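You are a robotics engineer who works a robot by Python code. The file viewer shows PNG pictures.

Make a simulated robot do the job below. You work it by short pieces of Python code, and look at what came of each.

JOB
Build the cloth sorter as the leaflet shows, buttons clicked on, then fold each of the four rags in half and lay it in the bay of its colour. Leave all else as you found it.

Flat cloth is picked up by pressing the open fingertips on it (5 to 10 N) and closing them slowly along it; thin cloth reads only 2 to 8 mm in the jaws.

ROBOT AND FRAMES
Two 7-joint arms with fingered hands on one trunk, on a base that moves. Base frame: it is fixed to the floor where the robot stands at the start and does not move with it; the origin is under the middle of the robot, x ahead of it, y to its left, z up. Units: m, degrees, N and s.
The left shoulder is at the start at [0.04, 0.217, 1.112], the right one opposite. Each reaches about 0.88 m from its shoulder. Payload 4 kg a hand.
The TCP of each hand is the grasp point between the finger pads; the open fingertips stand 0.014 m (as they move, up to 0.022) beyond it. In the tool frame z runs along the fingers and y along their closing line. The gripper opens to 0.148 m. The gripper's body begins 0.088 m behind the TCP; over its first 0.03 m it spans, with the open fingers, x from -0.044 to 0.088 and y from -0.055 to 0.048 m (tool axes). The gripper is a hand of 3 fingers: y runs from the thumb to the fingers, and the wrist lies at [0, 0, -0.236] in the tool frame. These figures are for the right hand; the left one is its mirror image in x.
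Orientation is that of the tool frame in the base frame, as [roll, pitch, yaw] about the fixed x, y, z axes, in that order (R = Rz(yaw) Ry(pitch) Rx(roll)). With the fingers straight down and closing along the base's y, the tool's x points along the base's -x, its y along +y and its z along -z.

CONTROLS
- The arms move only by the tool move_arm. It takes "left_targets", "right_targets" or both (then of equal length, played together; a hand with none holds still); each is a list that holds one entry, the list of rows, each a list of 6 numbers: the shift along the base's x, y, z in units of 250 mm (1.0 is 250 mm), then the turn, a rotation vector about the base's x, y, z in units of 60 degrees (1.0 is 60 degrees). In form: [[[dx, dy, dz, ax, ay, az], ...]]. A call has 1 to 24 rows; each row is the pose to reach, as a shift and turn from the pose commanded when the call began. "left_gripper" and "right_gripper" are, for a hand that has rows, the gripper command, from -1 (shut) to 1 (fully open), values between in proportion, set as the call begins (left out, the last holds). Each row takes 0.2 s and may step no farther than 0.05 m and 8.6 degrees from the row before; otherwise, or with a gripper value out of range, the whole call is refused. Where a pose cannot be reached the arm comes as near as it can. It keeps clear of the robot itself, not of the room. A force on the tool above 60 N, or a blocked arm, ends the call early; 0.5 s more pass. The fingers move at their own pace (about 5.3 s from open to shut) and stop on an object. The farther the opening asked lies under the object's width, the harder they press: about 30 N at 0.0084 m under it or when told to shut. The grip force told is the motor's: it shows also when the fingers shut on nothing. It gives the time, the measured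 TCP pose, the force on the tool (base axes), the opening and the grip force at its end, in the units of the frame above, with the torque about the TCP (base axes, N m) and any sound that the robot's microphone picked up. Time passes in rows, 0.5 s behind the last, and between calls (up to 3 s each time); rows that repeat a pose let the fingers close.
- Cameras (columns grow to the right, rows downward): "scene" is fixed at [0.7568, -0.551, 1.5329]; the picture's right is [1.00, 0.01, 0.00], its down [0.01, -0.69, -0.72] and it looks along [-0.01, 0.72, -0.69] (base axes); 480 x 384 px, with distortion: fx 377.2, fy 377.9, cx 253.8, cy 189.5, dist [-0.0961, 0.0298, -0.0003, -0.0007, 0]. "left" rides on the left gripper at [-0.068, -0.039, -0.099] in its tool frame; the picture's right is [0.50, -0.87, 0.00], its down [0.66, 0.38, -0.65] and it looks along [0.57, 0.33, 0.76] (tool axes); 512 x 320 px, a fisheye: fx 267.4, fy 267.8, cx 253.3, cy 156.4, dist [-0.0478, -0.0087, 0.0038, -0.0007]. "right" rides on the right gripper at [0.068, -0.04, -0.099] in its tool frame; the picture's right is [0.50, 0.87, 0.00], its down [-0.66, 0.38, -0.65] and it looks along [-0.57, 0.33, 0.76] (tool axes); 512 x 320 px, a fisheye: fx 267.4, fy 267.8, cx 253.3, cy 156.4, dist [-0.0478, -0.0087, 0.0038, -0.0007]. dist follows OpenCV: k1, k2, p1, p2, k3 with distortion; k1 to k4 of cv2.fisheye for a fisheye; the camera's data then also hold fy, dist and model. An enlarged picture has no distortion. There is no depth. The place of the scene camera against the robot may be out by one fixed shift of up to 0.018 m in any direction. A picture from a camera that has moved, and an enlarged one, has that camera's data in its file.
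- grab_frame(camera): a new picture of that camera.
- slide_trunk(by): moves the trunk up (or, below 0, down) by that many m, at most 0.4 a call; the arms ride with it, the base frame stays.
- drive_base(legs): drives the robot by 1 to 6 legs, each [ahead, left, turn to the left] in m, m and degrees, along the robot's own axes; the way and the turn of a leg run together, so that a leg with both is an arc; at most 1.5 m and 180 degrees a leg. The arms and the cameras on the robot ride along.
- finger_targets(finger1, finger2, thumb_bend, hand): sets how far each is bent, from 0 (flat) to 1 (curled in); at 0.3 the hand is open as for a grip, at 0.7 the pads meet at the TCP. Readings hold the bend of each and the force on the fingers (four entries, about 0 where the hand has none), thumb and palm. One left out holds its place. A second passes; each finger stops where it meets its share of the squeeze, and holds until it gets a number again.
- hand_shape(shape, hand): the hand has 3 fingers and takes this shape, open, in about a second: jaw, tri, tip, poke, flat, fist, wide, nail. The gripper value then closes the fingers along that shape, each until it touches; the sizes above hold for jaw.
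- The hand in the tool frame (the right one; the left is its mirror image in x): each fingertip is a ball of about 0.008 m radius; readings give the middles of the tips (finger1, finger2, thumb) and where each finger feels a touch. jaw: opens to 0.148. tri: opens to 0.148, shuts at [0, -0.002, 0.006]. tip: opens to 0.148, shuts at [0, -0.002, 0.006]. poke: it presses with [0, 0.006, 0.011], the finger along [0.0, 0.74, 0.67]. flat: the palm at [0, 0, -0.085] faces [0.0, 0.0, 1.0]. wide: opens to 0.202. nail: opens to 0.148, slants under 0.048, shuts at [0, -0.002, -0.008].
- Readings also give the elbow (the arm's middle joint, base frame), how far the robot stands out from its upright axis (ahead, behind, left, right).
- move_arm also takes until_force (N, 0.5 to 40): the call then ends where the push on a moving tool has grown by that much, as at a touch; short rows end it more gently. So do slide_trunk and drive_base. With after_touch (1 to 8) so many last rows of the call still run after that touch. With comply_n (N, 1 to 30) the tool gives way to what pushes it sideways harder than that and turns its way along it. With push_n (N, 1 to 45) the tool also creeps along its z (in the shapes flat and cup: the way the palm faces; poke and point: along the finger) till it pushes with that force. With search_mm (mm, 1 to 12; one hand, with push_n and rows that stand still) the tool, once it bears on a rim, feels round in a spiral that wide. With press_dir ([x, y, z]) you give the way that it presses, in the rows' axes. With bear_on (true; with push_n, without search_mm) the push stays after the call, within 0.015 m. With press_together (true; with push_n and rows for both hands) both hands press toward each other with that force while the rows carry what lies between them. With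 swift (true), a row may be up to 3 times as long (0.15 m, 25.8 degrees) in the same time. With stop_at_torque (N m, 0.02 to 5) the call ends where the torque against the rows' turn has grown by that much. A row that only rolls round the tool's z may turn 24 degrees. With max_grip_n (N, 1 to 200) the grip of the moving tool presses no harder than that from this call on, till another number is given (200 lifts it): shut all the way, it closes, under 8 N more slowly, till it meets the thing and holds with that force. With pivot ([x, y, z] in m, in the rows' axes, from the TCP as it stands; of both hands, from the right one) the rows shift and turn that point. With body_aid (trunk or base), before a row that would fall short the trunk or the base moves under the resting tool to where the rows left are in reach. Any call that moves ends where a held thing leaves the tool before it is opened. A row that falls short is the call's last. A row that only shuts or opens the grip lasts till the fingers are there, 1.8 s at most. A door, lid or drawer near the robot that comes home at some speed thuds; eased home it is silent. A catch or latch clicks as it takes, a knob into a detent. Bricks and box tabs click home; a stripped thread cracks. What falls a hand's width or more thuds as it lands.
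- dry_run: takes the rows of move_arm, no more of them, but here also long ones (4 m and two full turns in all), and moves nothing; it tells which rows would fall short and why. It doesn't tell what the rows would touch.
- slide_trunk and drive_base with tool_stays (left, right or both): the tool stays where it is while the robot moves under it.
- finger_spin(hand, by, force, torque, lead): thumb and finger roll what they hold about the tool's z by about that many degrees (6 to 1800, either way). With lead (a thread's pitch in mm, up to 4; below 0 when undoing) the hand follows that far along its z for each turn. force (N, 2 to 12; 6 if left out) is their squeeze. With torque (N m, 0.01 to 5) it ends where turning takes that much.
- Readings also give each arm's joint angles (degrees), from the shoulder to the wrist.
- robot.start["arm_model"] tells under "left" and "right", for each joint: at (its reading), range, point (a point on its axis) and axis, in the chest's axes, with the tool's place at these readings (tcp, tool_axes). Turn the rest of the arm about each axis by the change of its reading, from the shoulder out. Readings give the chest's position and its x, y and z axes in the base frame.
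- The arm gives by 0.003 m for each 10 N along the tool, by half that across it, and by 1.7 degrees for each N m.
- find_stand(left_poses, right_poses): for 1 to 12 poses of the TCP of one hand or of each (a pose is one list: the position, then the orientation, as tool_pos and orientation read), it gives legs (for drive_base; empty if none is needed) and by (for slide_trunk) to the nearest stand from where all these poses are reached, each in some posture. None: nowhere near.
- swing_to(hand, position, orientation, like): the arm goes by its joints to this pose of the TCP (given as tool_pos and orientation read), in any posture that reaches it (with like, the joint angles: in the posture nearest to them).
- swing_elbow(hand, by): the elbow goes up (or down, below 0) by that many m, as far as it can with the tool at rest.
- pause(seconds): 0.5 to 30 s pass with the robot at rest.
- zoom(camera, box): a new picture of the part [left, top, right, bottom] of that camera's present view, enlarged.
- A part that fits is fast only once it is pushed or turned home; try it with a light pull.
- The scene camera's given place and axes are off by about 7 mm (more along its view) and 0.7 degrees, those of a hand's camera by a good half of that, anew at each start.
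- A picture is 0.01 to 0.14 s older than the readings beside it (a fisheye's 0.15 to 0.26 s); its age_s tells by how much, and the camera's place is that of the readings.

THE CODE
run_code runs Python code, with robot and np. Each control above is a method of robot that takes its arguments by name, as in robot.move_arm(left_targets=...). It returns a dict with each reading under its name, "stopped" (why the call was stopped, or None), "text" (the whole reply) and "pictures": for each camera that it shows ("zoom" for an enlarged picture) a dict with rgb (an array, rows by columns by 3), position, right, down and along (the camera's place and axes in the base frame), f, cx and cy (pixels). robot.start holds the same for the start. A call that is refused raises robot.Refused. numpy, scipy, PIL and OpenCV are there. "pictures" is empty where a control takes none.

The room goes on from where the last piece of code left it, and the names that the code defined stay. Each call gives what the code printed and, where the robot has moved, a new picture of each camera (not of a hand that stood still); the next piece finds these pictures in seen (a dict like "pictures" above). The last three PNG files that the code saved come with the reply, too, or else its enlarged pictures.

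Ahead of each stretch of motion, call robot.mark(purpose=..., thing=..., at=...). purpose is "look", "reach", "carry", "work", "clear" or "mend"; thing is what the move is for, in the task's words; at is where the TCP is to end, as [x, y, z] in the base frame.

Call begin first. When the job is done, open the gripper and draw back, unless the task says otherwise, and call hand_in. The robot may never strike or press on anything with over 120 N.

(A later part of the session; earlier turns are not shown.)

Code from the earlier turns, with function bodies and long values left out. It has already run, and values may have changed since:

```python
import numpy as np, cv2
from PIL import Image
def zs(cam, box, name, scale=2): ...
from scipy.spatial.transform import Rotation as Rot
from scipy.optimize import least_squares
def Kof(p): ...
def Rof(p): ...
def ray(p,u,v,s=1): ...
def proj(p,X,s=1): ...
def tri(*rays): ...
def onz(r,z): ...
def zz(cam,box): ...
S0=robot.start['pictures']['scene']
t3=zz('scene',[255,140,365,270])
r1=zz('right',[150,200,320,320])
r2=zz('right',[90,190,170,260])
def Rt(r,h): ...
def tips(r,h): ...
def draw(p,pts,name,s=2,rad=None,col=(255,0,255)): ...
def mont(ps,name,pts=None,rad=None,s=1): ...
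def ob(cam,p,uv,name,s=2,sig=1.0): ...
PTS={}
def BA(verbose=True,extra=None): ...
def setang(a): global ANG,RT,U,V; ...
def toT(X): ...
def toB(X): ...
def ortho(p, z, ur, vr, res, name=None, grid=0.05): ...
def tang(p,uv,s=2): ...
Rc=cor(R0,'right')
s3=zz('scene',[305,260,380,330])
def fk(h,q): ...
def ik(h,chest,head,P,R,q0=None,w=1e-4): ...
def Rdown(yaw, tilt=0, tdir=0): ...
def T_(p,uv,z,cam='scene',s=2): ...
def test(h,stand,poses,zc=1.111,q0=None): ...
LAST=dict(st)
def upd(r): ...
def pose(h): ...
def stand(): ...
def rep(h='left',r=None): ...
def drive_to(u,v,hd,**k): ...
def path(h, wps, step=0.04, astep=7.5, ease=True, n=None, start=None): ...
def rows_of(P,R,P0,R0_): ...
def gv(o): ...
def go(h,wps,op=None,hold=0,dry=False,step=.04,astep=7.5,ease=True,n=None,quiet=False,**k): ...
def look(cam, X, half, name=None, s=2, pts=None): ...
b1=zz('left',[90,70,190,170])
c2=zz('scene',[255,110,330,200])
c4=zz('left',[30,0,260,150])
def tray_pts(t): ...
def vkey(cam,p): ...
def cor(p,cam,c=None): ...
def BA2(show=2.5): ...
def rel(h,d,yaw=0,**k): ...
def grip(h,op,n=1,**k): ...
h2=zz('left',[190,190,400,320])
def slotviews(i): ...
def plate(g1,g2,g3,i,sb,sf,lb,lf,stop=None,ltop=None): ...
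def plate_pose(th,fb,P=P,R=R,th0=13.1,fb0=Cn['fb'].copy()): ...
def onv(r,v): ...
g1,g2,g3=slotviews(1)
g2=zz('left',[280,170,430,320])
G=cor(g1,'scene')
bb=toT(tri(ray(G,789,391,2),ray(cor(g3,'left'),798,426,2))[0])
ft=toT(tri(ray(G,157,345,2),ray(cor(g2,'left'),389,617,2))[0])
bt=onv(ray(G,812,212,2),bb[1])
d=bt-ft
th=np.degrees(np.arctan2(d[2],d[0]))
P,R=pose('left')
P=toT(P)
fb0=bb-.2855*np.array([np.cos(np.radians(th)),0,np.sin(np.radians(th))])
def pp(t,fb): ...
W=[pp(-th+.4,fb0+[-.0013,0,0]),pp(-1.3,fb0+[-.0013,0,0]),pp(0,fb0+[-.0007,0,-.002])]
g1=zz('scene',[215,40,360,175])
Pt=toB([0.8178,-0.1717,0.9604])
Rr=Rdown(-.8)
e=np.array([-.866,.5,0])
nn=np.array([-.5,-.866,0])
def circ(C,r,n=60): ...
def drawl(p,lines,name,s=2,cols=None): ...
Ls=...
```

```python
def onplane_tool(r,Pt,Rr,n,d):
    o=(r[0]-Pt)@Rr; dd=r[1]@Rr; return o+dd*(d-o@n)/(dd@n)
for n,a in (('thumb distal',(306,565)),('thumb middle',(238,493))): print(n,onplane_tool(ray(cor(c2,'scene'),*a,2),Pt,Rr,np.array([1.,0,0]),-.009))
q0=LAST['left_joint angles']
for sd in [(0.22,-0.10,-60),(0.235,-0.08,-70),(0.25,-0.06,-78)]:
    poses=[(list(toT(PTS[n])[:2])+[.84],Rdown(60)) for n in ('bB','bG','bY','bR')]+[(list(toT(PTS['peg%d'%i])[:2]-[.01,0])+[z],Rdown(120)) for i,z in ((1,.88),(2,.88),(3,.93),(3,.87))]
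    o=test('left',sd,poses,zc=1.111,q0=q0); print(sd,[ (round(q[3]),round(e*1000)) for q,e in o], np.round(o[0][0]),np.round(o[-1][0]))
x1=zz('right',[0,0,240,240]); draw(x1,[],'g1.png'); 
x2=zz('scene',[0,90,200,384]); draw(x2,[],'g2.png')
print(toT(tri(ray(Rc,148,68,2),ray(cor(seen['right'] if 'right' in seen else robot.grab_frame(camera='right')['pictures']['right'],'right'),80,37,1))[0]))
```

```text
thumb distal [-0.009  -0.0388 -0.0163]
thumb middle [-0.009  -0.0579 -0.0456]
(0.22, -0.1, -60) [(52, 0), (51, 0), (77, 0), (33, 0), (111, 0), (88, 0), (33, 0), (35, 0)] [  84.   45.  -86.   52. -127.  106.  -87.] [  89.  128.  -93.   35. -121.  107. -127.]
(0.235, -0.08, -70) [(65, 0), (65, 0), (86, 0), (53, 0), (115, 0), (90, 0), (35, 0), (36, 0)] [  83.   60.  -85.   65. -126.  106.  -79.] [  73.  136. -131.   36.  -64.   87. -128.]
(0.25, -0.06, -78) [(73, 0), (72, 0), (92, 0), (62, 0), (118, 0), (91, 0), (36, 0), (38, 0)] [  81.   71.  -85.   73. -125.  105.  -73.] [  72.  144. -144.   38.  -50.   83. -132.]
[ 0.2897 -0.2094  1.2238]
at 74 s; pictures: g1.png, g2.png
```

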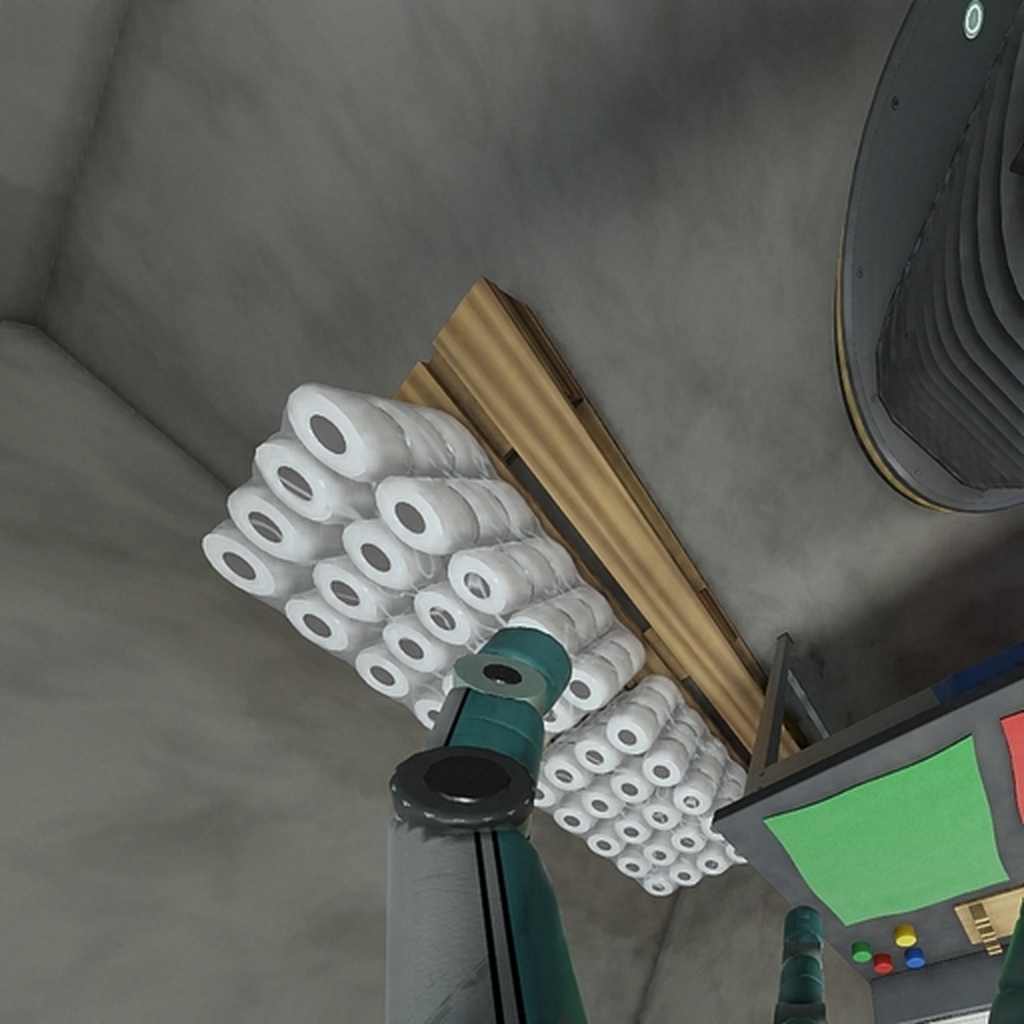

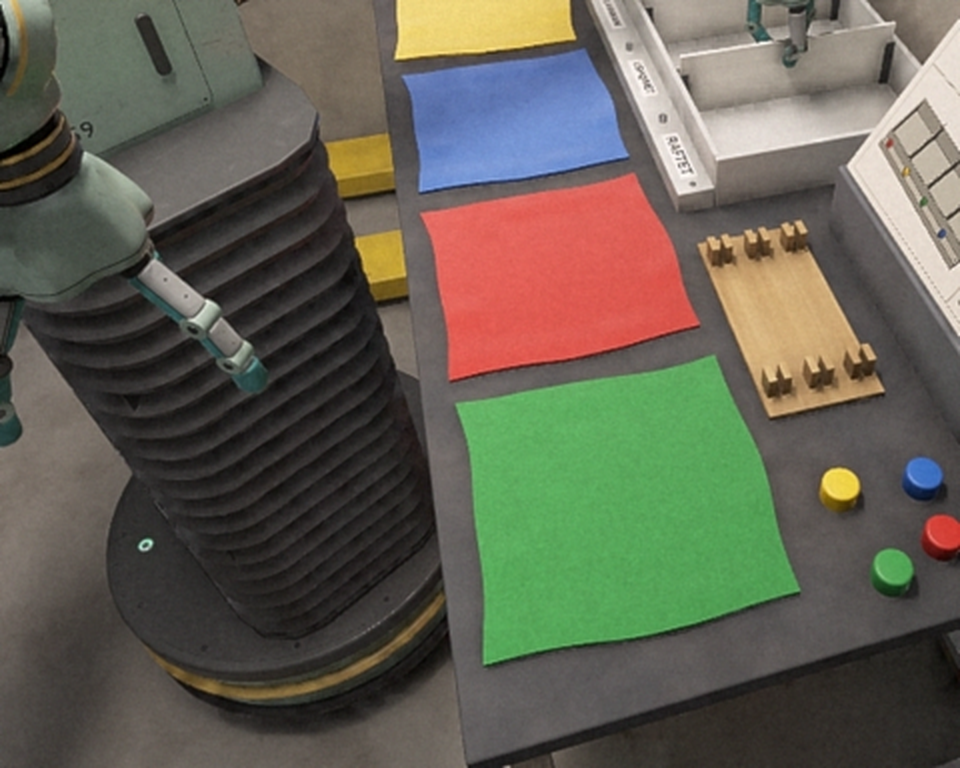

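```python
print('bin bottom',toT(onz(ray(cor(r2,'right'),378,570,2),.8217)),toT(onz(ray(cor(r2,'right'),960,636,2),.8217)),toT(onz(ray(cor(s3,'scene'),958,398,2),.8217)),toT(onz(ray(cor(s3,'scene'),725,5,2),.8217)))
print('bin top', toT(tri(ray(cor(t3,'scene'),548,82,2),ray(cor(r1,'right'),703,608,2))[0]), 'leaflet', toT(tri(ray(cor(t3,'scene'),563,74,2),ray(cor(h2,'left'),130,568,2))[0]))
print('pallet',toT(onz(ray(cor(x1,'right'),484,278,2),.14)),toT(onz(ray(cor(x1,'right'),740,670,2),.14)))
robot.mark(purpose='clear',thing='third divider',at=toB([.99,.183,.96]).tolist())
r=grip('left',.05); print(LAST['left_bend'],LAST['left_fingertips'])
robot.mark(purpose='reach',thing='blue button',at=toB([.91,-.382,.841]).tolist())
W=[([.991,.183,.94],Rdown(87,4,0)),([.97,.16,.97],Rdown(76)),([.895,.02,.975],Rdown(32)),([.88,-.13,.95],Rdown(0))]
r=go('left',W,step=.045,astep=7.5)
```

```text
bin bottom [ 0.9583 -0.4962  0.8217] [ 0.957  -0.3371  0.8217] [ 0.9575 -0.448   0.8217] [ 0.9577 -0.3509  0.8217]
bin top [ 0.9588 -0.0615  0.9076] leaflet [ 0.9628 -0.0677  0.9153]
pallet [-0.211  -0.5802  0.14  ] [ 0.5051 -0.5943  0.14  ]
t 76.6 stop None | left T [0.9945 0.1828 0.8906] yaw 87.49 z [ 0.0982  0.0113 -0.9951] F [-0.2 -0.1  0.3] M [-0.   -0.04  0.01] open 0.0499 grip 0.0 q [  88.   88.  -85.   78. -131.  109.  -78.]
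[0.57, 0.57, 0.57] [[-0.0279, 0.0172, 0.0069], [0.028, 0.0174, 0.0049], [0.0002, -0.0336, 0.006]]
t 80.1 stop None | left T [ 0.8808 -0.1299  0.95  ] yaw 0.20 z [-0.0052 -0.     -1.    ] F [ 0.1 -0.   0.2] M [-0.01  0.02  0.01] open 0.0499 grip 0.0 q [  96.   49.  -86.   66. -133.  124. -147.]
at 80 s; pictures: scene, left
```

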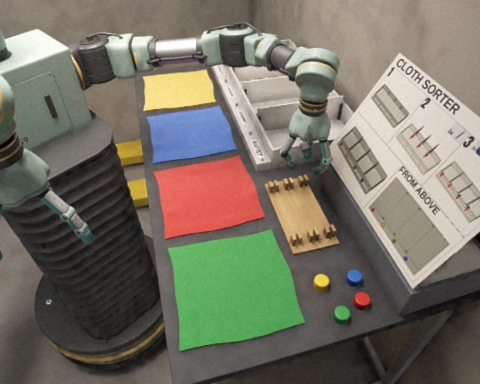

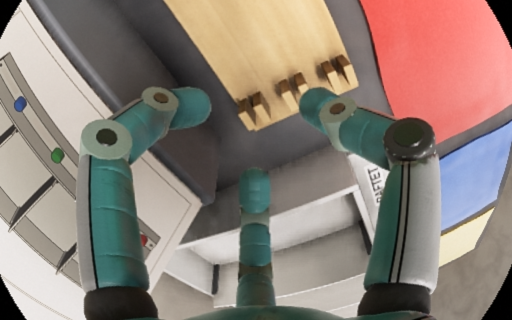

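```python
r=drive_to(.218,-.105,-59.3); rep()
cc=.0105
def btcp(C,yaw,z): return [C[0]+cc*np.cos(np.radians(yaw+60)),C[1]+cc*np.sin(np.radians(yaw+60)),z]
Cb=toT(PTS['bB'])
r=go('left',[(btcp(Cb,0,.885),Rdown(0))],step=.025,hold=1)
def btnview(C,z0=.8217):
    C=np.array(C); Ls=[circ(toB([C[0],C[1],z0+.018]),.016),circ(toB([C[0],C[1],z0]),.016)]
    a=look('scene',[C[0],C[1],z0+.025],32); drawl(cor(a,'scene'),Ls,'g1.png')
    b=zz('left',[170,10,350,190]); drawl(cor(b,'left'),Ls,'g2.png'); return a,b
a,b=btnview(Cb)
```

```text
stand [  0.2231  -0.1062 -59.1   ] None chest [0.2489, -0.0417, 1.1111]
t 82.8 stop None | left T [ 0.8801 -0.3855  0.9502] yaw -0.30 z [-0.007  -0.0017 -1.    ] F [-0.  -0.4 -0.1] M [ 0.06 -0.01  0.  ] open 0.0499 grip 0.0 q [  96.   49.  -86.   66. -133.  124. -147.]
t 84.3 stop None | left T [ 0.9096 -0.3821  0.8847] yaw 0.10 z [ 0.     -0.0017 -1.    ] F [-0.  -0.4 -0.1] M [ 0.06 -0.01  0.03] open 0.0499 grip 0.1 q [  88.   49.  -84.   60. -131.  114. -148.]
at 84 s; pictures: scene, right, left, g1.png, g2.png
```

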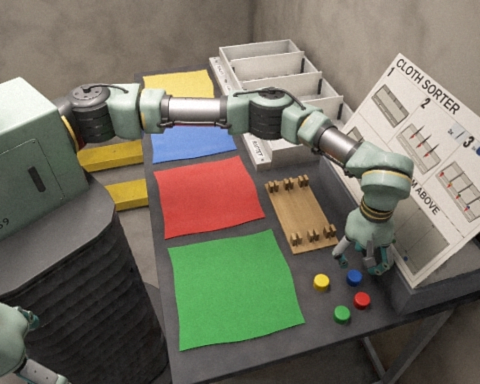

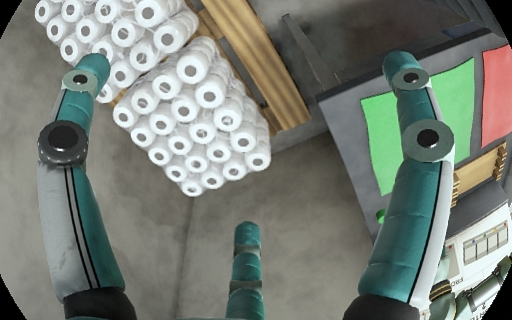

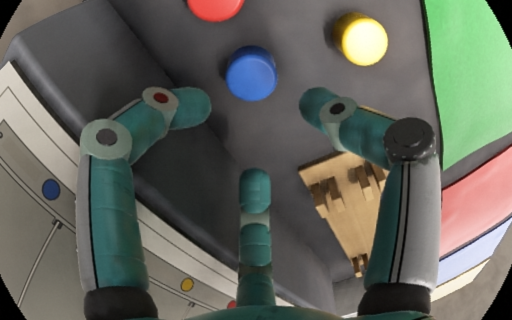

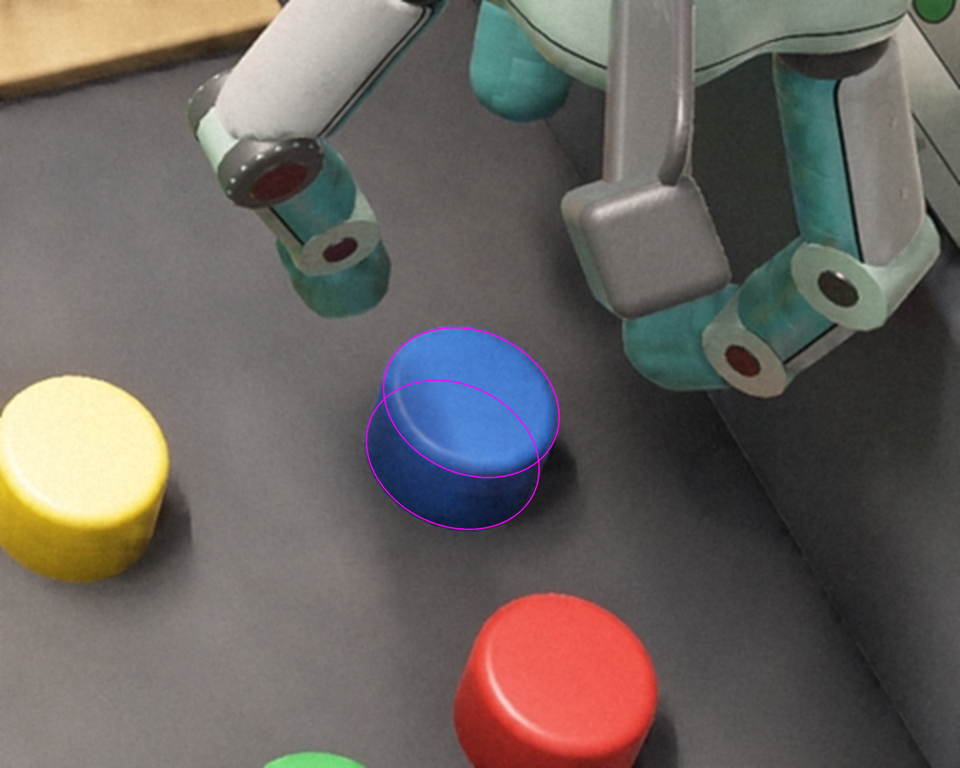

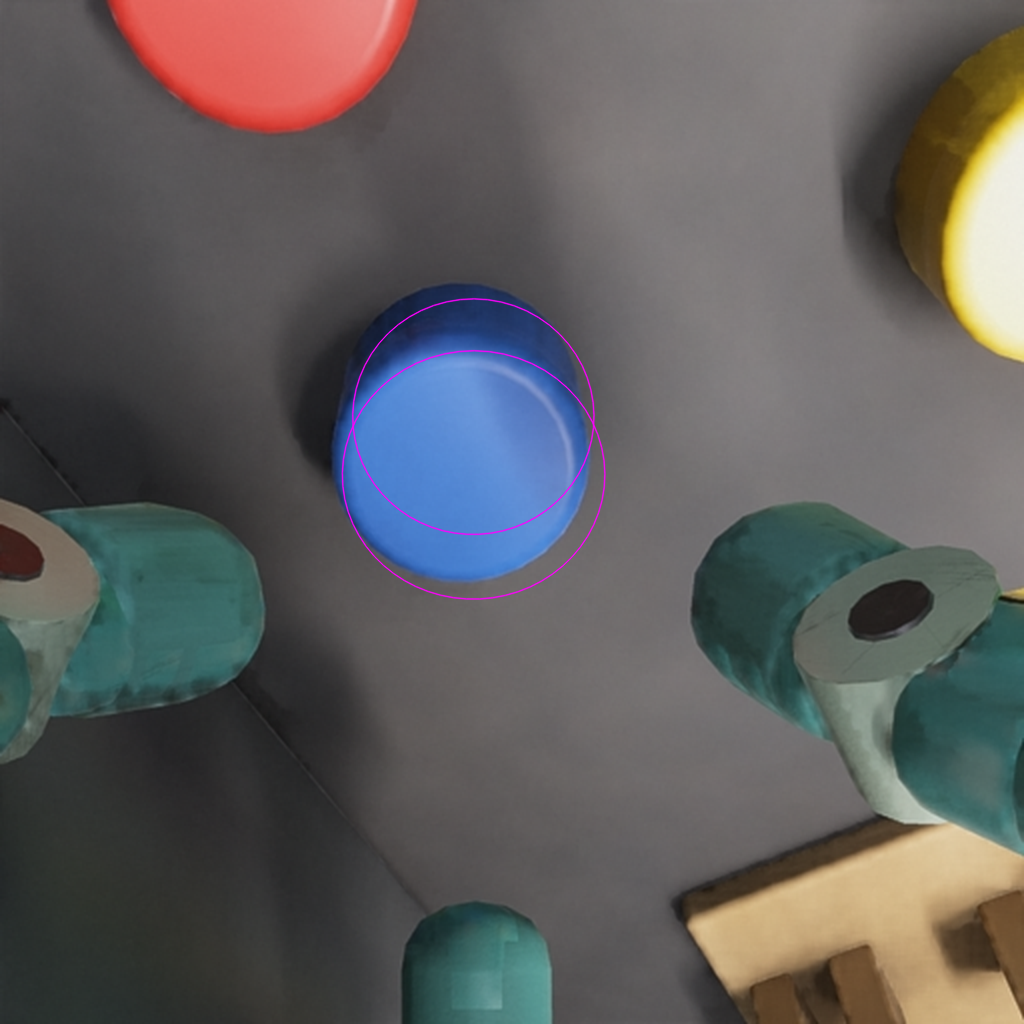

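```python
def cmask(rgb,col):
    f=cv2.GaussianBlur(rgb,(0,0),.7).astype(float); r,g,b=f[...,0],f[...,1],f[...,2]; s=r+g+b+20
    sc={'B':(b-r)/s,'R':(r-np.maximum(g,b))/s,'G':(g-np.maximum(r,b))/s,'Y':(np.minimum(r,g)-b)/s}[col]
    return sc
def cyl_pts(C,Rb=.016,H=.02,ax=None):
    t=np.linspace(0,2*np.pi,72,endpoint=False); L=[]
    for rr,h in ((Rb-.0003,0),(Rb,.0005),(Rb,H-.002),(Rb-.0006,H-.0006),(Rb-.002,H)): L.append(np.c_[rr*np.cos(t),rr*np.sin(t),np.full(72,h)])
    L=np.vstack(L)
    if ax is not None: L=Rot.from_rotvec([ax[0],ax[1],0]).apply(L)
    return toB(L+np.array(C))
def outline(p,col,C,thr=.09):
    sc=cmask(p['rgb'],col); m=(sc>thr).astype(np.uint8); m=cv2.morphologyEx(m,cv2.MORPH_CLOSE,np.ones((5,5)))
    cs,_=cv2.findContours(m,cv2.RETR_EXTERNAL,cv2.CHAIN_APPROX_NONE); c0=proj(p,toB(np.array(C)+[0,0,.01]))[0]
    cs=[c for c in cs if len(c)>60]; c=min(cs,key=lambda c:np.linalg.norm(c[:,0].mean(0)-c0))
    return c[::3,0].astype(float)
def hdist(uv,pts):
    H=cv2.convexHull(uv.astype(np.float32),returnPoints=False)[:,0]; A=uv[H]; B=np.roll(A,-1,0); n=np.c_[(B-A)[:,1],-(B-A)[:,0]]; n/=np.linalg.norm(n,axis=1)[:,None]+1e-12
    if ((A.mean(0)-A)*n).sum(1).mean()>0: n=-n
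    return (pts@n.T-(A*n).sum(1)).max(1)+.5
def fitbtn(views,col,C,fixz=False,Rb=.016,freeR=False,tilt=False):
    outs=[(p,outline(p,col,C)) for p in views]
    def un(x): return [x[0],x[1],C[2] if fixz else x[2]],(x[3] if freeR else Rb),(x[4] if freeR else .02),(x[5:7] if tilt else None)
    def f(x): return np.concatenate([hdist(proj(p,cyl_pts(*un(x))),o) for p,o in outs]+[(x-x0)*10])
    x0=np.r_[C,Rb,.02,0,0]; s=least_squares(f,x0,x_scale=.001,loss='cauchy',f_scale=1.,diff_step=None)
    return un(s.x),np.median(np.abs(s.fun))
A=cor(a,'scene'); Bv=cor(b,'left'); C0=[Cb[0],Cb[1],.8217]
print(fitbtn([A],'B',C0,fixz=True,freeR=True)); print(fitbtn([Bv],'B',C0,fixz=True,freeR=True)); print(fitbtn([A,Bv],'B',C0,freeR=True))
print(fitbtn([Bv],'B',C0))
```

```text
(([np.float64(0.903936396814617), np.float64(-0.3917361476081217), 0.8217], np.float64(0.01608198939652047), np.float64(0.021065268941295196), None), np.float64(0.19427410722752825))
(([np.float64(0.9048365849290337), np.float64(-0.3941326746128148), 0.8217], np.float64(0.015745621788968628), np.float64(0.020192952259596043), None), np.float64(0.26020945425917574))
(([np.float64(0.9046003980329739), np.float64(-0.3944587201645633), np.float64(0.8227585888196437)], np.float64(0.01564373017525617), np.float64(0.020080294204121024), None), np.float64(0.5045347676669962))
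(([np.float64(0.9052852624720543), np.float64(-0.39340089362975467), np.float64(0.8198429977154496)], 0.016, 0.02, None), np.float64(0.2880123743928351))
at 84 s; pictures: none, as the robot has not moved
```

```python
Cb=np.array([.905,-.3938])
r=go('left',[(btcp(Cb,0,.8405),Rdown(0))],step=.015)
if np.linalg.norm(LAST['left_ft_force'])<2.5:
    r=upd(robot.finger_targets(finger1=.68,finger2=.67,thumb_bend=.68,hand='left')); rep()
print(LAST['left_bend'],LAST['left_fingertips'],LAST['left_finger forces'])
a,b=btnview(Cb)
```

```text
t 85.8 stop None | left T [ 0.9099 -0.3854  0.8409] yaw 0.10 z [ 0.     -0.0017 -1.    ] F [ 0.  -0.2  0.3] M [0.02 0.   0.01] open 0.0499 grip 0.0 q [  83.   48.  -83.   58. -130.  109. -145.]
t 87.2 stop None | left T [ 0.9105 -0.3858  0.8433] yaw 0.00 z [ 0.0052 -0.0017 -1.    ] F [ 1.2 -1.6  4.1] M [-0.06 -0.06  0.01] open 0.0257 grip 6.4 q [  84.   48.  -83.   58. -130.  109. -146.]
   > left_touch: [[-0.0273, 0.0133, 0.0125], -, [-0.0036, -0.0038, 0.0037]]
[0.53, 0.67, 0.75] [[-0.0313, 0.0164, 0.0127], [0.0118, 0.007, 0.0061], [0.0001, -0.0061, 0.0033]] [6.7, 0.0, 0.0, 0.1, 5.6, 0.0]
at 87 s; pictures: scene, left, g1.png, g2.png
```

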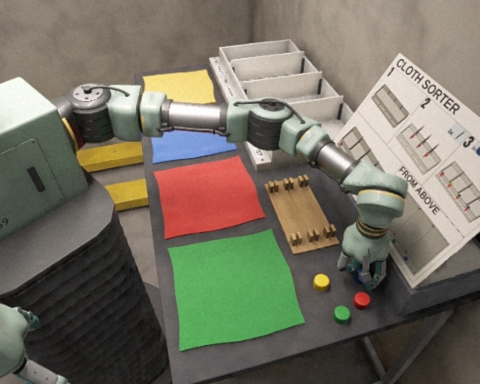

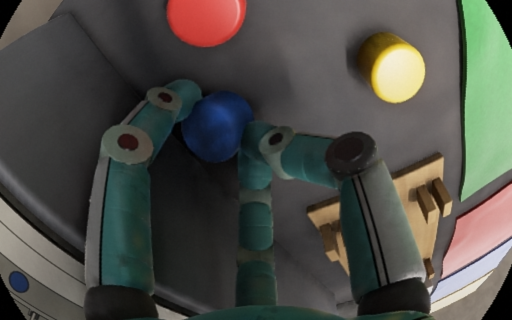

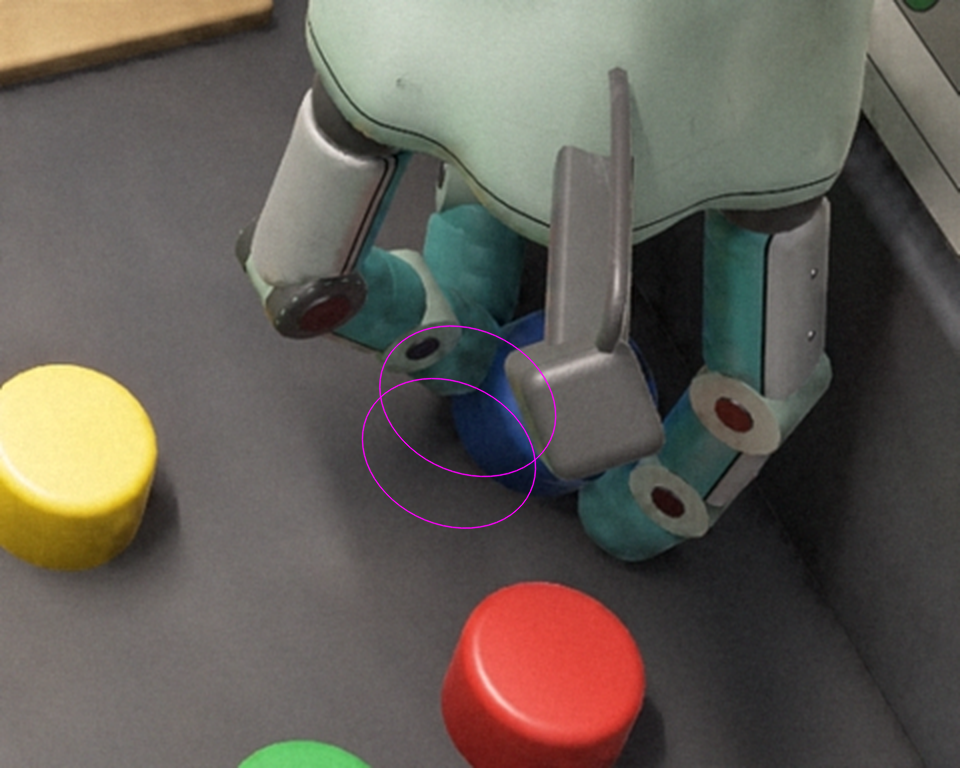

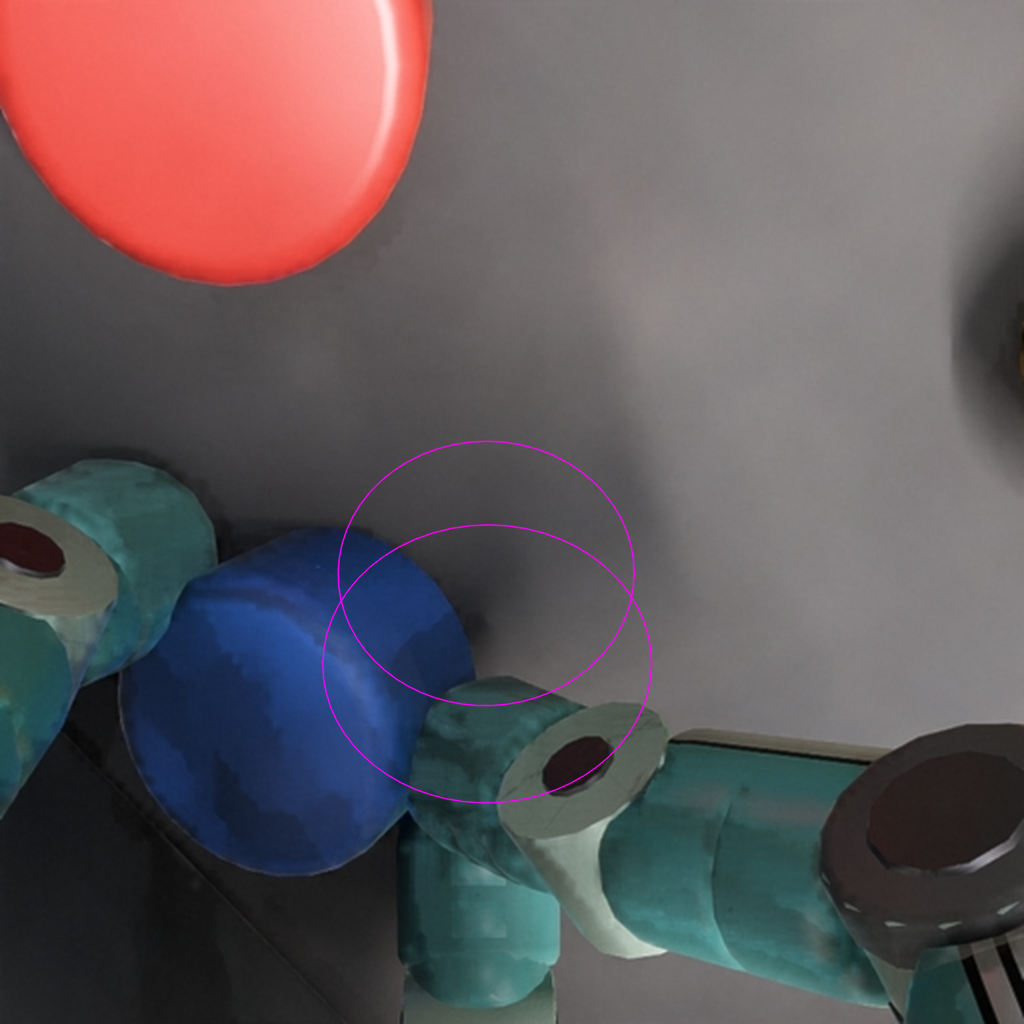

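```python
robot.mark(purpose='mend',thing='blue button',at=toB([.908,-.386,.875]).tolist())
r=grip('left',.056)
r=go('left',[([.909,-.386,.875],Rdown(0))],step=.015,hold=1)
print(LAST['left_bend'],LAST['left_fingertips'],LAST['left_finger forces'])
a,b=btnview(Cb)
b=zz('left',[140,10,340,210]); draw(b,[],'g2.png')
```

```text
t 88.7 stop None | left T [ 0.9103 -0.3849  0.8404] yaw -0.00 z [ 0.0017  0.0052 -1.    ] F [ 0.   0.  -0.1] M [-0.01  0.    0.02] open 0.0562 grip 0.0 q [  83.   48.  -83.   58. -130.  109. -146.]
t 90.2 stop None | left T [ 0.909  -0.3862  0.8747] yaw -0.00 z [-0.0017 -0.0035 -1.    ] F [ 0.  -0.3 -0.8] M [ 0.05 -0.   -0.01] open 0.0556 grip 0.0 q [  88.   48.  -84.   59. -130.  112. -147.]
[0.55, 0.55, 0.55] [[-0.0316, 0.0182, 0.0061], [0.031, 0.0182, 0.0051], [-0.0005, -0.0351, 0.0062]] [0.0, 0.1, 0.0, 0.0, 0.0, 0.0]
at 90 s; pictures: scene, left, g1.png, g2.png
```

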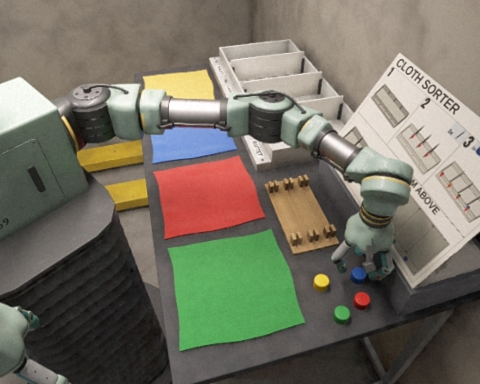

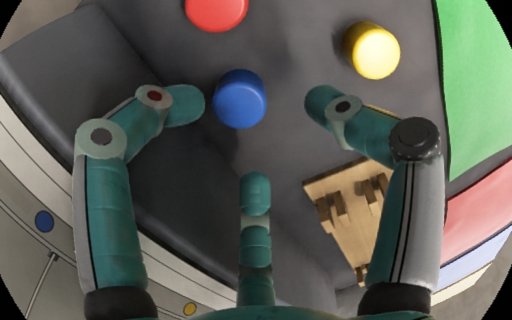

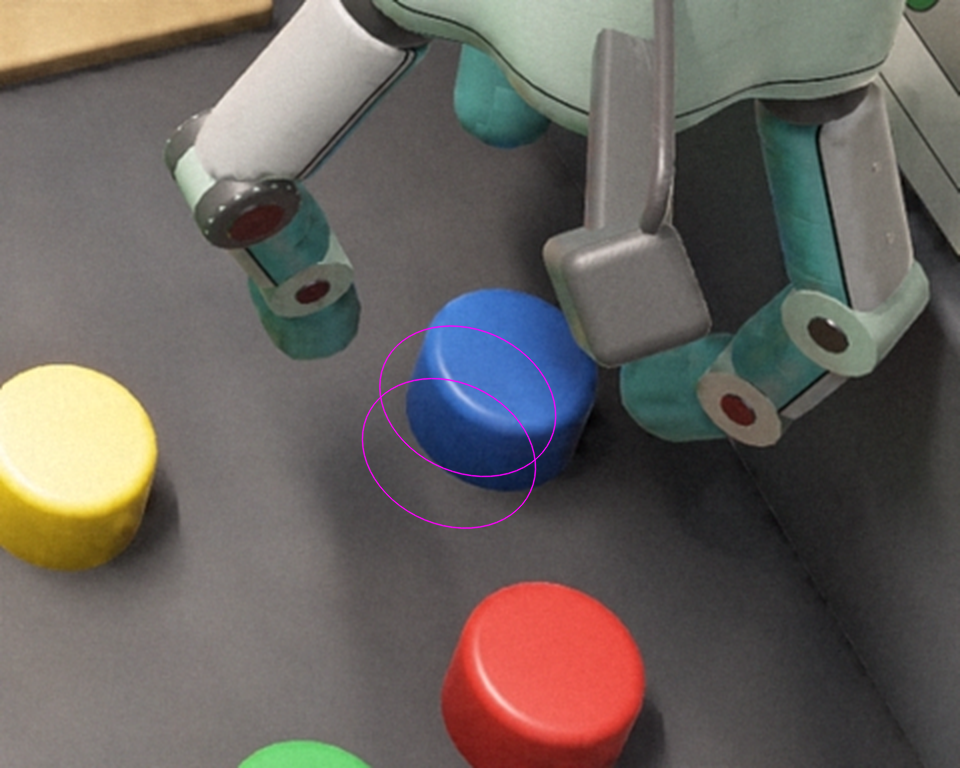

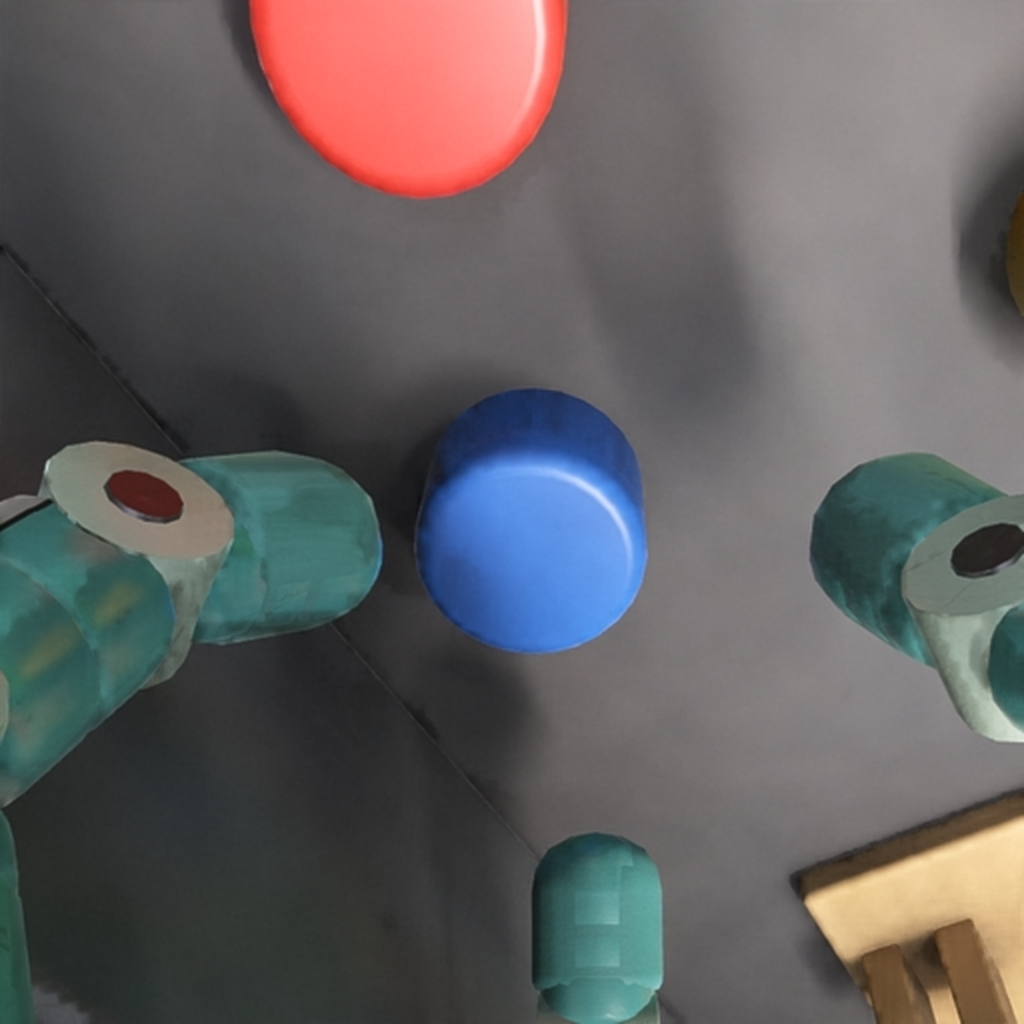

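```python
res=fitbtn([cor(b,'left')],'B',[.915,-.387,.8212],fixz=True); print(res); Cb=np.array(res[0][0][:2])
q0=LAST['left_joint angles']; sd=stand()
for yaw in (0,120,240):
    poses=[([.905,-.388,.85],Rdown(yaw))]+[(list(toT(PTS['peg%d'%i])[:2]-[.01,0])+[z],Rdown(yaw)) for i,z in ((1,.88),(2,.88),(3,.88))]
    qq=np.array(q0); qq[6]+=yaw
    o=test('left',sd,poses,zc=1.111,q0=qq); print(yaw,[ (np.round(q).tolist(),round(e*1000)) for q,e in o])
pk=toT(PTS['peg1'])
r=go('left',[([.88,-.3,.95],Rdown(0)),([.80,0,.95],Rdown(0)),([pk[0]-.01,pk[1],.93],Rdown(0)),([pk[0]-.01,pk[1],.875],Rdown(0))],dry=True)
print(onv(ray(cor(S0,'scene'),401,53,1),-.0677))
```

```text
(([np.float64(0.9166231844904602), np.float64(-0.3904012177469104), 0.8212], 0.016, 0.02, None), np.float64(0.7640463026223188))
0 [([84.0, 45.0, -84.0, 54.0, -130.0, 109.0, -147.0], 0), ([80.0, 129.0, -88.0, 111.0, -116.0, 99.0, -169.0], 0), ([48.0, 138.0, -99.0, 103.0, -90.0, 53.0, -169.0], 45), ([49.0, 137.0, -116.0, 89.0, -90.0, 36.0, -169.0], 98)]
120 [([84.0, 45.0, -84.0, 54.0, -130.0, 109.0, -27.0], 0), ([85.0, 129.0, -89.0, 111.0, -121.0, 105.0, -51.0], 0), ([83.0, 137.0, -92.0, 88.0, -116.0, 101.0, -82.0], 0), ([84.0, 127.0, -97.0, 34.0, -112.0, 104.0, -127.0], 0)]
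240 [([84.0, 45.0, -84.0, 54.0, -130.0, 109.0, 93.0], 0), ([85.0, 129.0, -89.0, 111.0, -121.0, 105.0, 69.0], 0), ([83.0, 137.0, -92.0, 88.0, -116.0, 101.0, 38.0], 0), ([84.0, 127.0, -97.0, 34.0, -112.0, 104.0, -7.0], 0)]
18 rows: every row is in reach
left fingertips at the last pose, as now bent (base frame): [[0.76, 0.345, 0.869], [0.743, 0.404, 0.869], [0.701, 0.36, 0.869]]
[ 1.1163 -0.0677  1.1734]
at 90 s; pictures: scene
```

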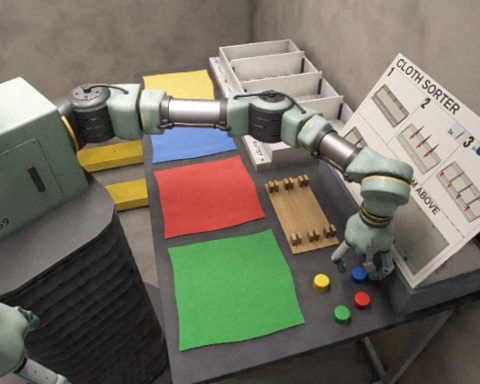

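```python
robot.mark(purpose='reach',thing='blue button',at=toB([.906,-.39,.847]).tolist())
r=upd(robot.finger_targets(finger1=.565,finger2=.565,thumb_bend=.625,hand='left')); rep()
print(LAST['left_bend'],LAST['left_fingertips'],LAST['left_finger forces'])
a,b=btnview(Cb)
b=zz('left',[80,10,430,320]); draw(cor(b,'left'),tips(LAST,'left'),'g2.png')
a=zz('scene',[325,235,405,299]); draw(cor(a,'scene'),tips(LAST,'left'),'g1.png')
```

```text
t 91.1 stop None | left T [ 0.9089 -0.3861  0.8749] yaw -0.00 z [-0.0017 -0.0035 -1.    ] F [-0.1 -0.2 -1. ] M [ 0.03  0.   -0.01] open 0.0344 grip 0.1 q [  88.   48.  -84.   59. -130.  112. -147.]
[0.56, 0.56, 0.62] [[-0.0297, 0.0168, 0.0058], [0.029, 0.017, 0.0057], [-0.0002, -0.0236, 0.0056]] [0.1, 0.0, 0.1, 0.0, 0.0, 0.0]
at 91 s; pictures: scene, left, g2.png, g1.png
```

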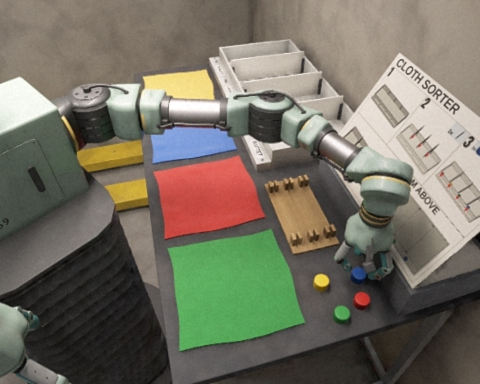

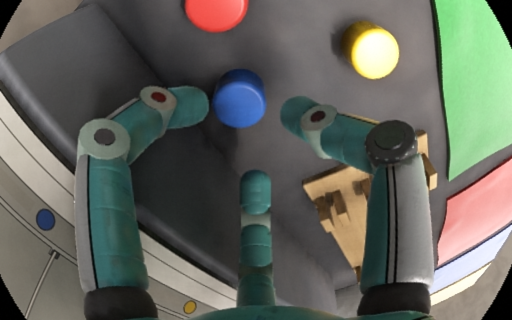

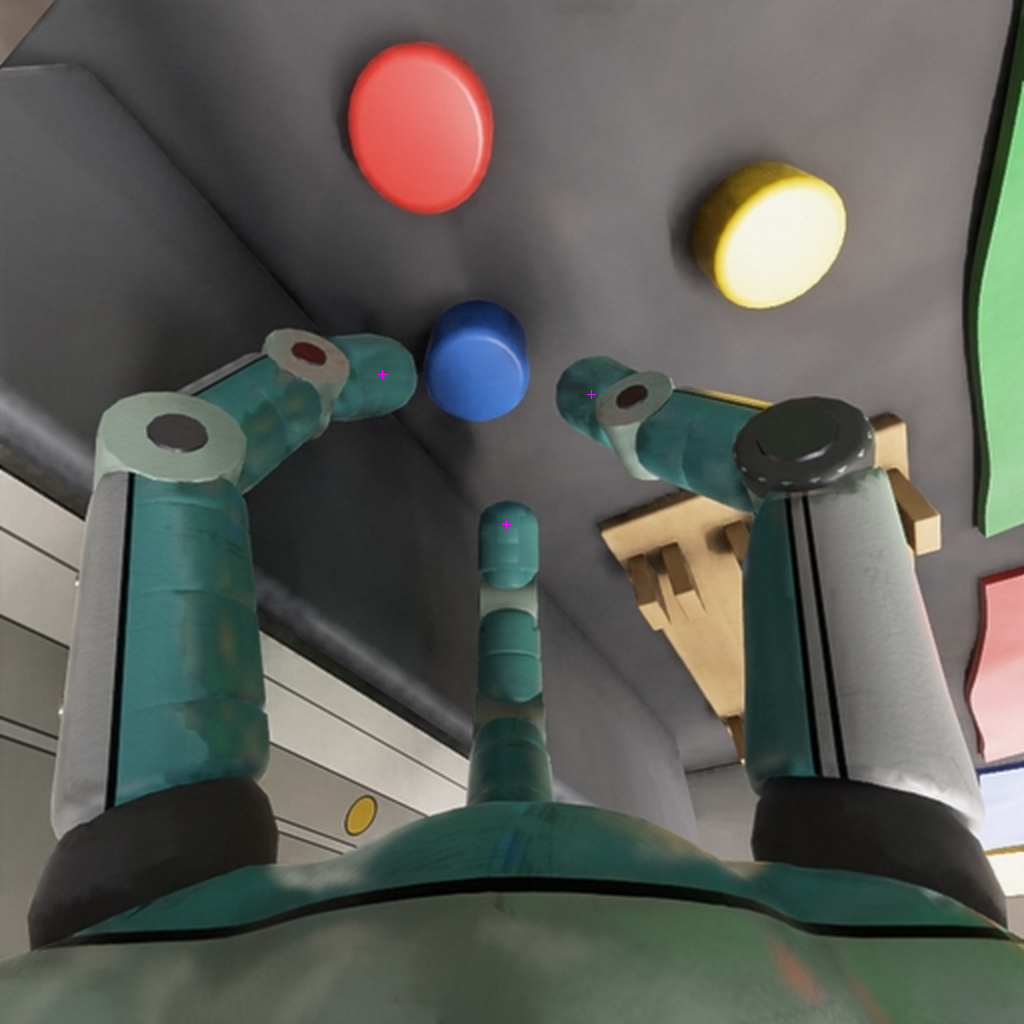

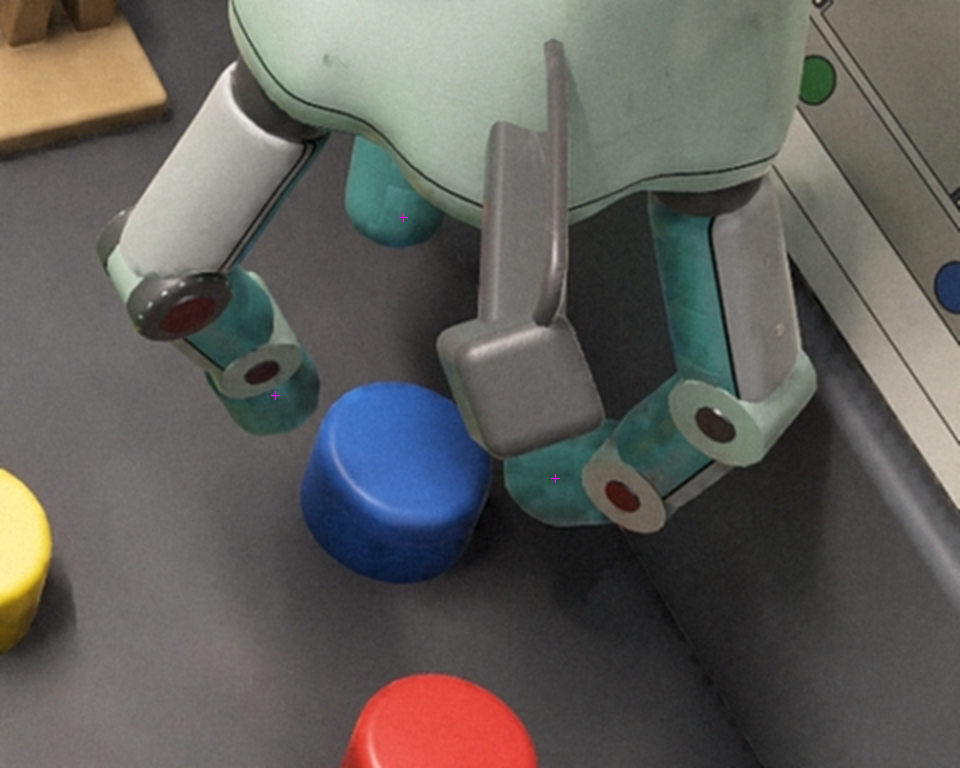

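```python
res=fitbtn([cor(zz('left',[190,40,290,140]),'left')],'B',[.915,-.387,.8212],fixz=True); print(res); Cb=np.array(res[0][0][:2])
r=upd(robot.finger_targets(thumb_bend=.672,hand='left')); print(LAST['left_bend'],LAST['left_fingertips'])
ty=LAST['left_fingertips'][2][1]; cy=ty+.024+.002; print('cy',cy)
r=go('left',[([Cb[0]-cy,Cb[1],.862],Rdown(0)),([Cb[0]-cy,Cb[1],.8405],Rdown(0))],step=.012,hold=1)
print(LAST['left_bend'],LAST['left_fingertips'],LAST['left_finger forces'])
a,b=btnview(Cb)
```

```text
(([np.float64(0.9167293119516764), np.float64(-0.39026755337840713), 0.8212], 0.016, 0.02, None), np.float64(0.8146696813101926))
[0.56, 0.56, 0.67] [[-0.0297, 0.0168, 0.0058], [0.029, 0.017, 0.0057], [-0.0004, -0.0136, 0.0058]]
cy 0.012400000000000001
t 93.5 stop None | left T [ 0.9045 -0.3906  0.8409] yaw -0.10 z [-0.0018 -0.0035 -1.    ] F [-0.2 -0.2  0.2] M [ 0.01 -0.03  0.02] open 0.0275 grip 0.0 q [  84.   48.  -83.   59. -129.  108. -144.]
[0.56, 0.56, 0.67] [[-0.0297, 0.0168, 0.0058], [0.029, 0.017, 0.0057], [-0.0004, -0.0136, 0.0058]] [0.1, 0.0, 0.1, 0.0, 0.0, 0.0]
at 93 s; pictures: scene, left, g1.png, g2.png
```

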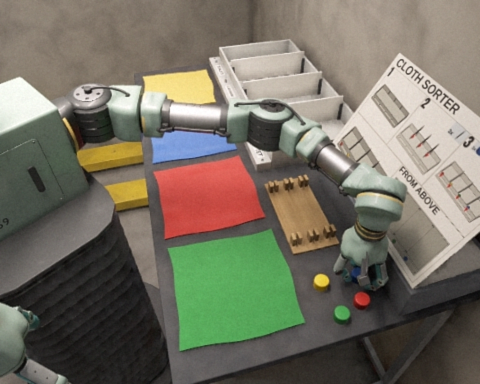

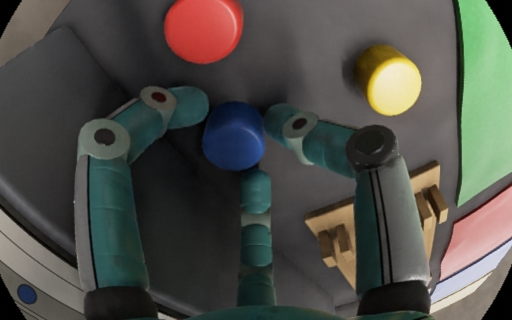

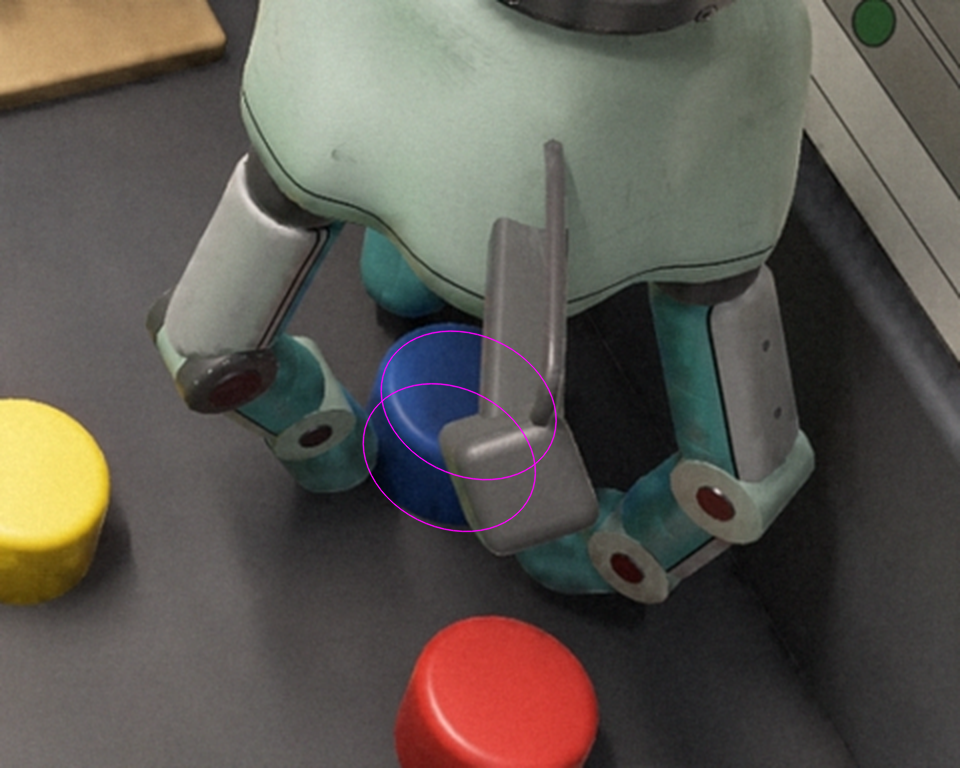

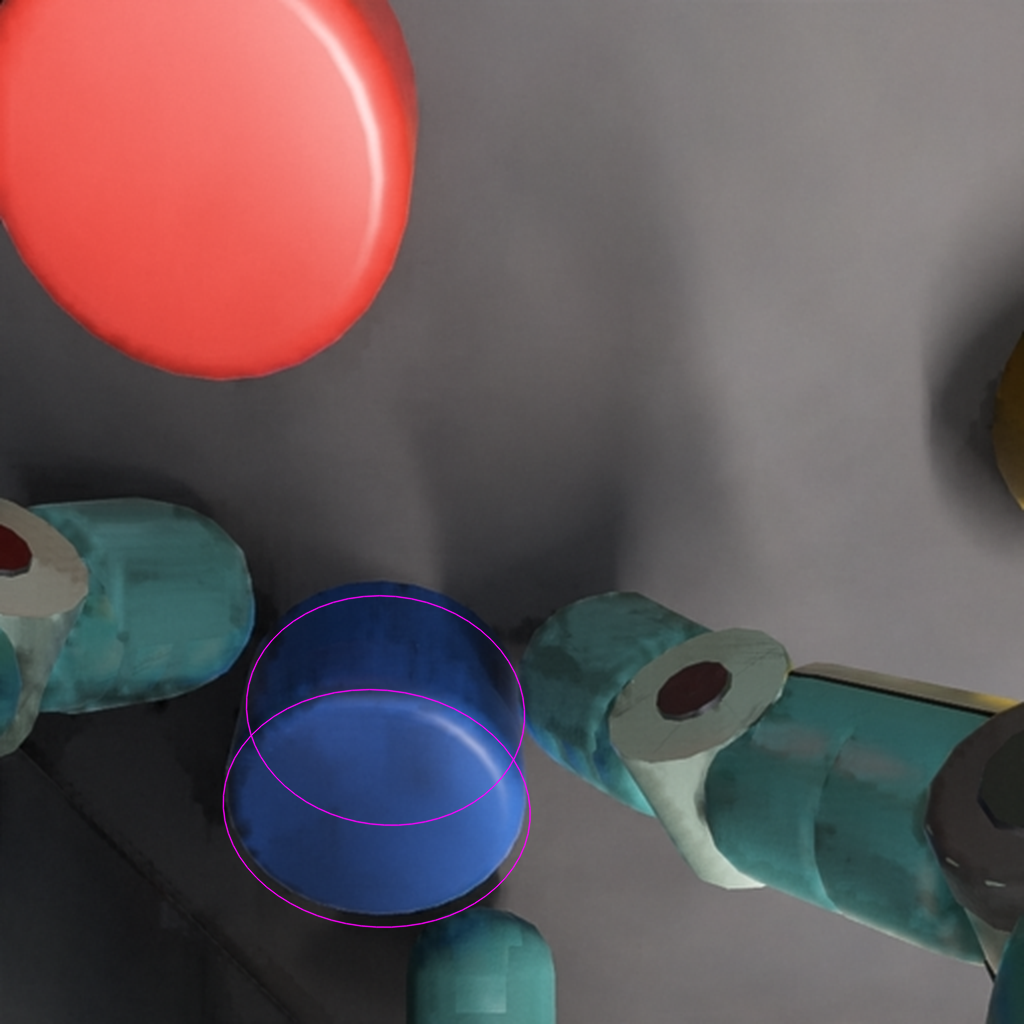

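```python
r=upd(robot.finger_targets(finger1=.635,finger2=.635,hand='left')); rep()
print(LAST['left_bend'],LAST['left_fingertips'],LAST['left_finger forces'])
a,b=btnview(Cb)
```

```text
t 94.6 stop None | left T [ 0.905  -0.3903  0.8419] yaw -0.00 z [ 0.     -0.0052 -1.    ] F [ 1.3 -0.3  2.4] M [ 0.03 -0.05  0.02] open 0.016 grip 12.1 q [  84.   48.  -83.   59. -130.  108. -144.]
   > left_touch: [[-0.0164, 0.0099, 0.0078], [0.0151, 0.0084, 0.0074], [-0.0011, -0.0081, 0.0068]]
[0.62, 0.62, 0.67] [[-0.0206, 0.009, 0.0083], [0.0208, 0.0083, 0.0068], [-0.0004, -0.0136, 0.0058]] [11.5, 11.6, 0.0, 0.1, 0.5, 0.1]
at 95 s; pictures: scene, left, g1.png, g2.png
```

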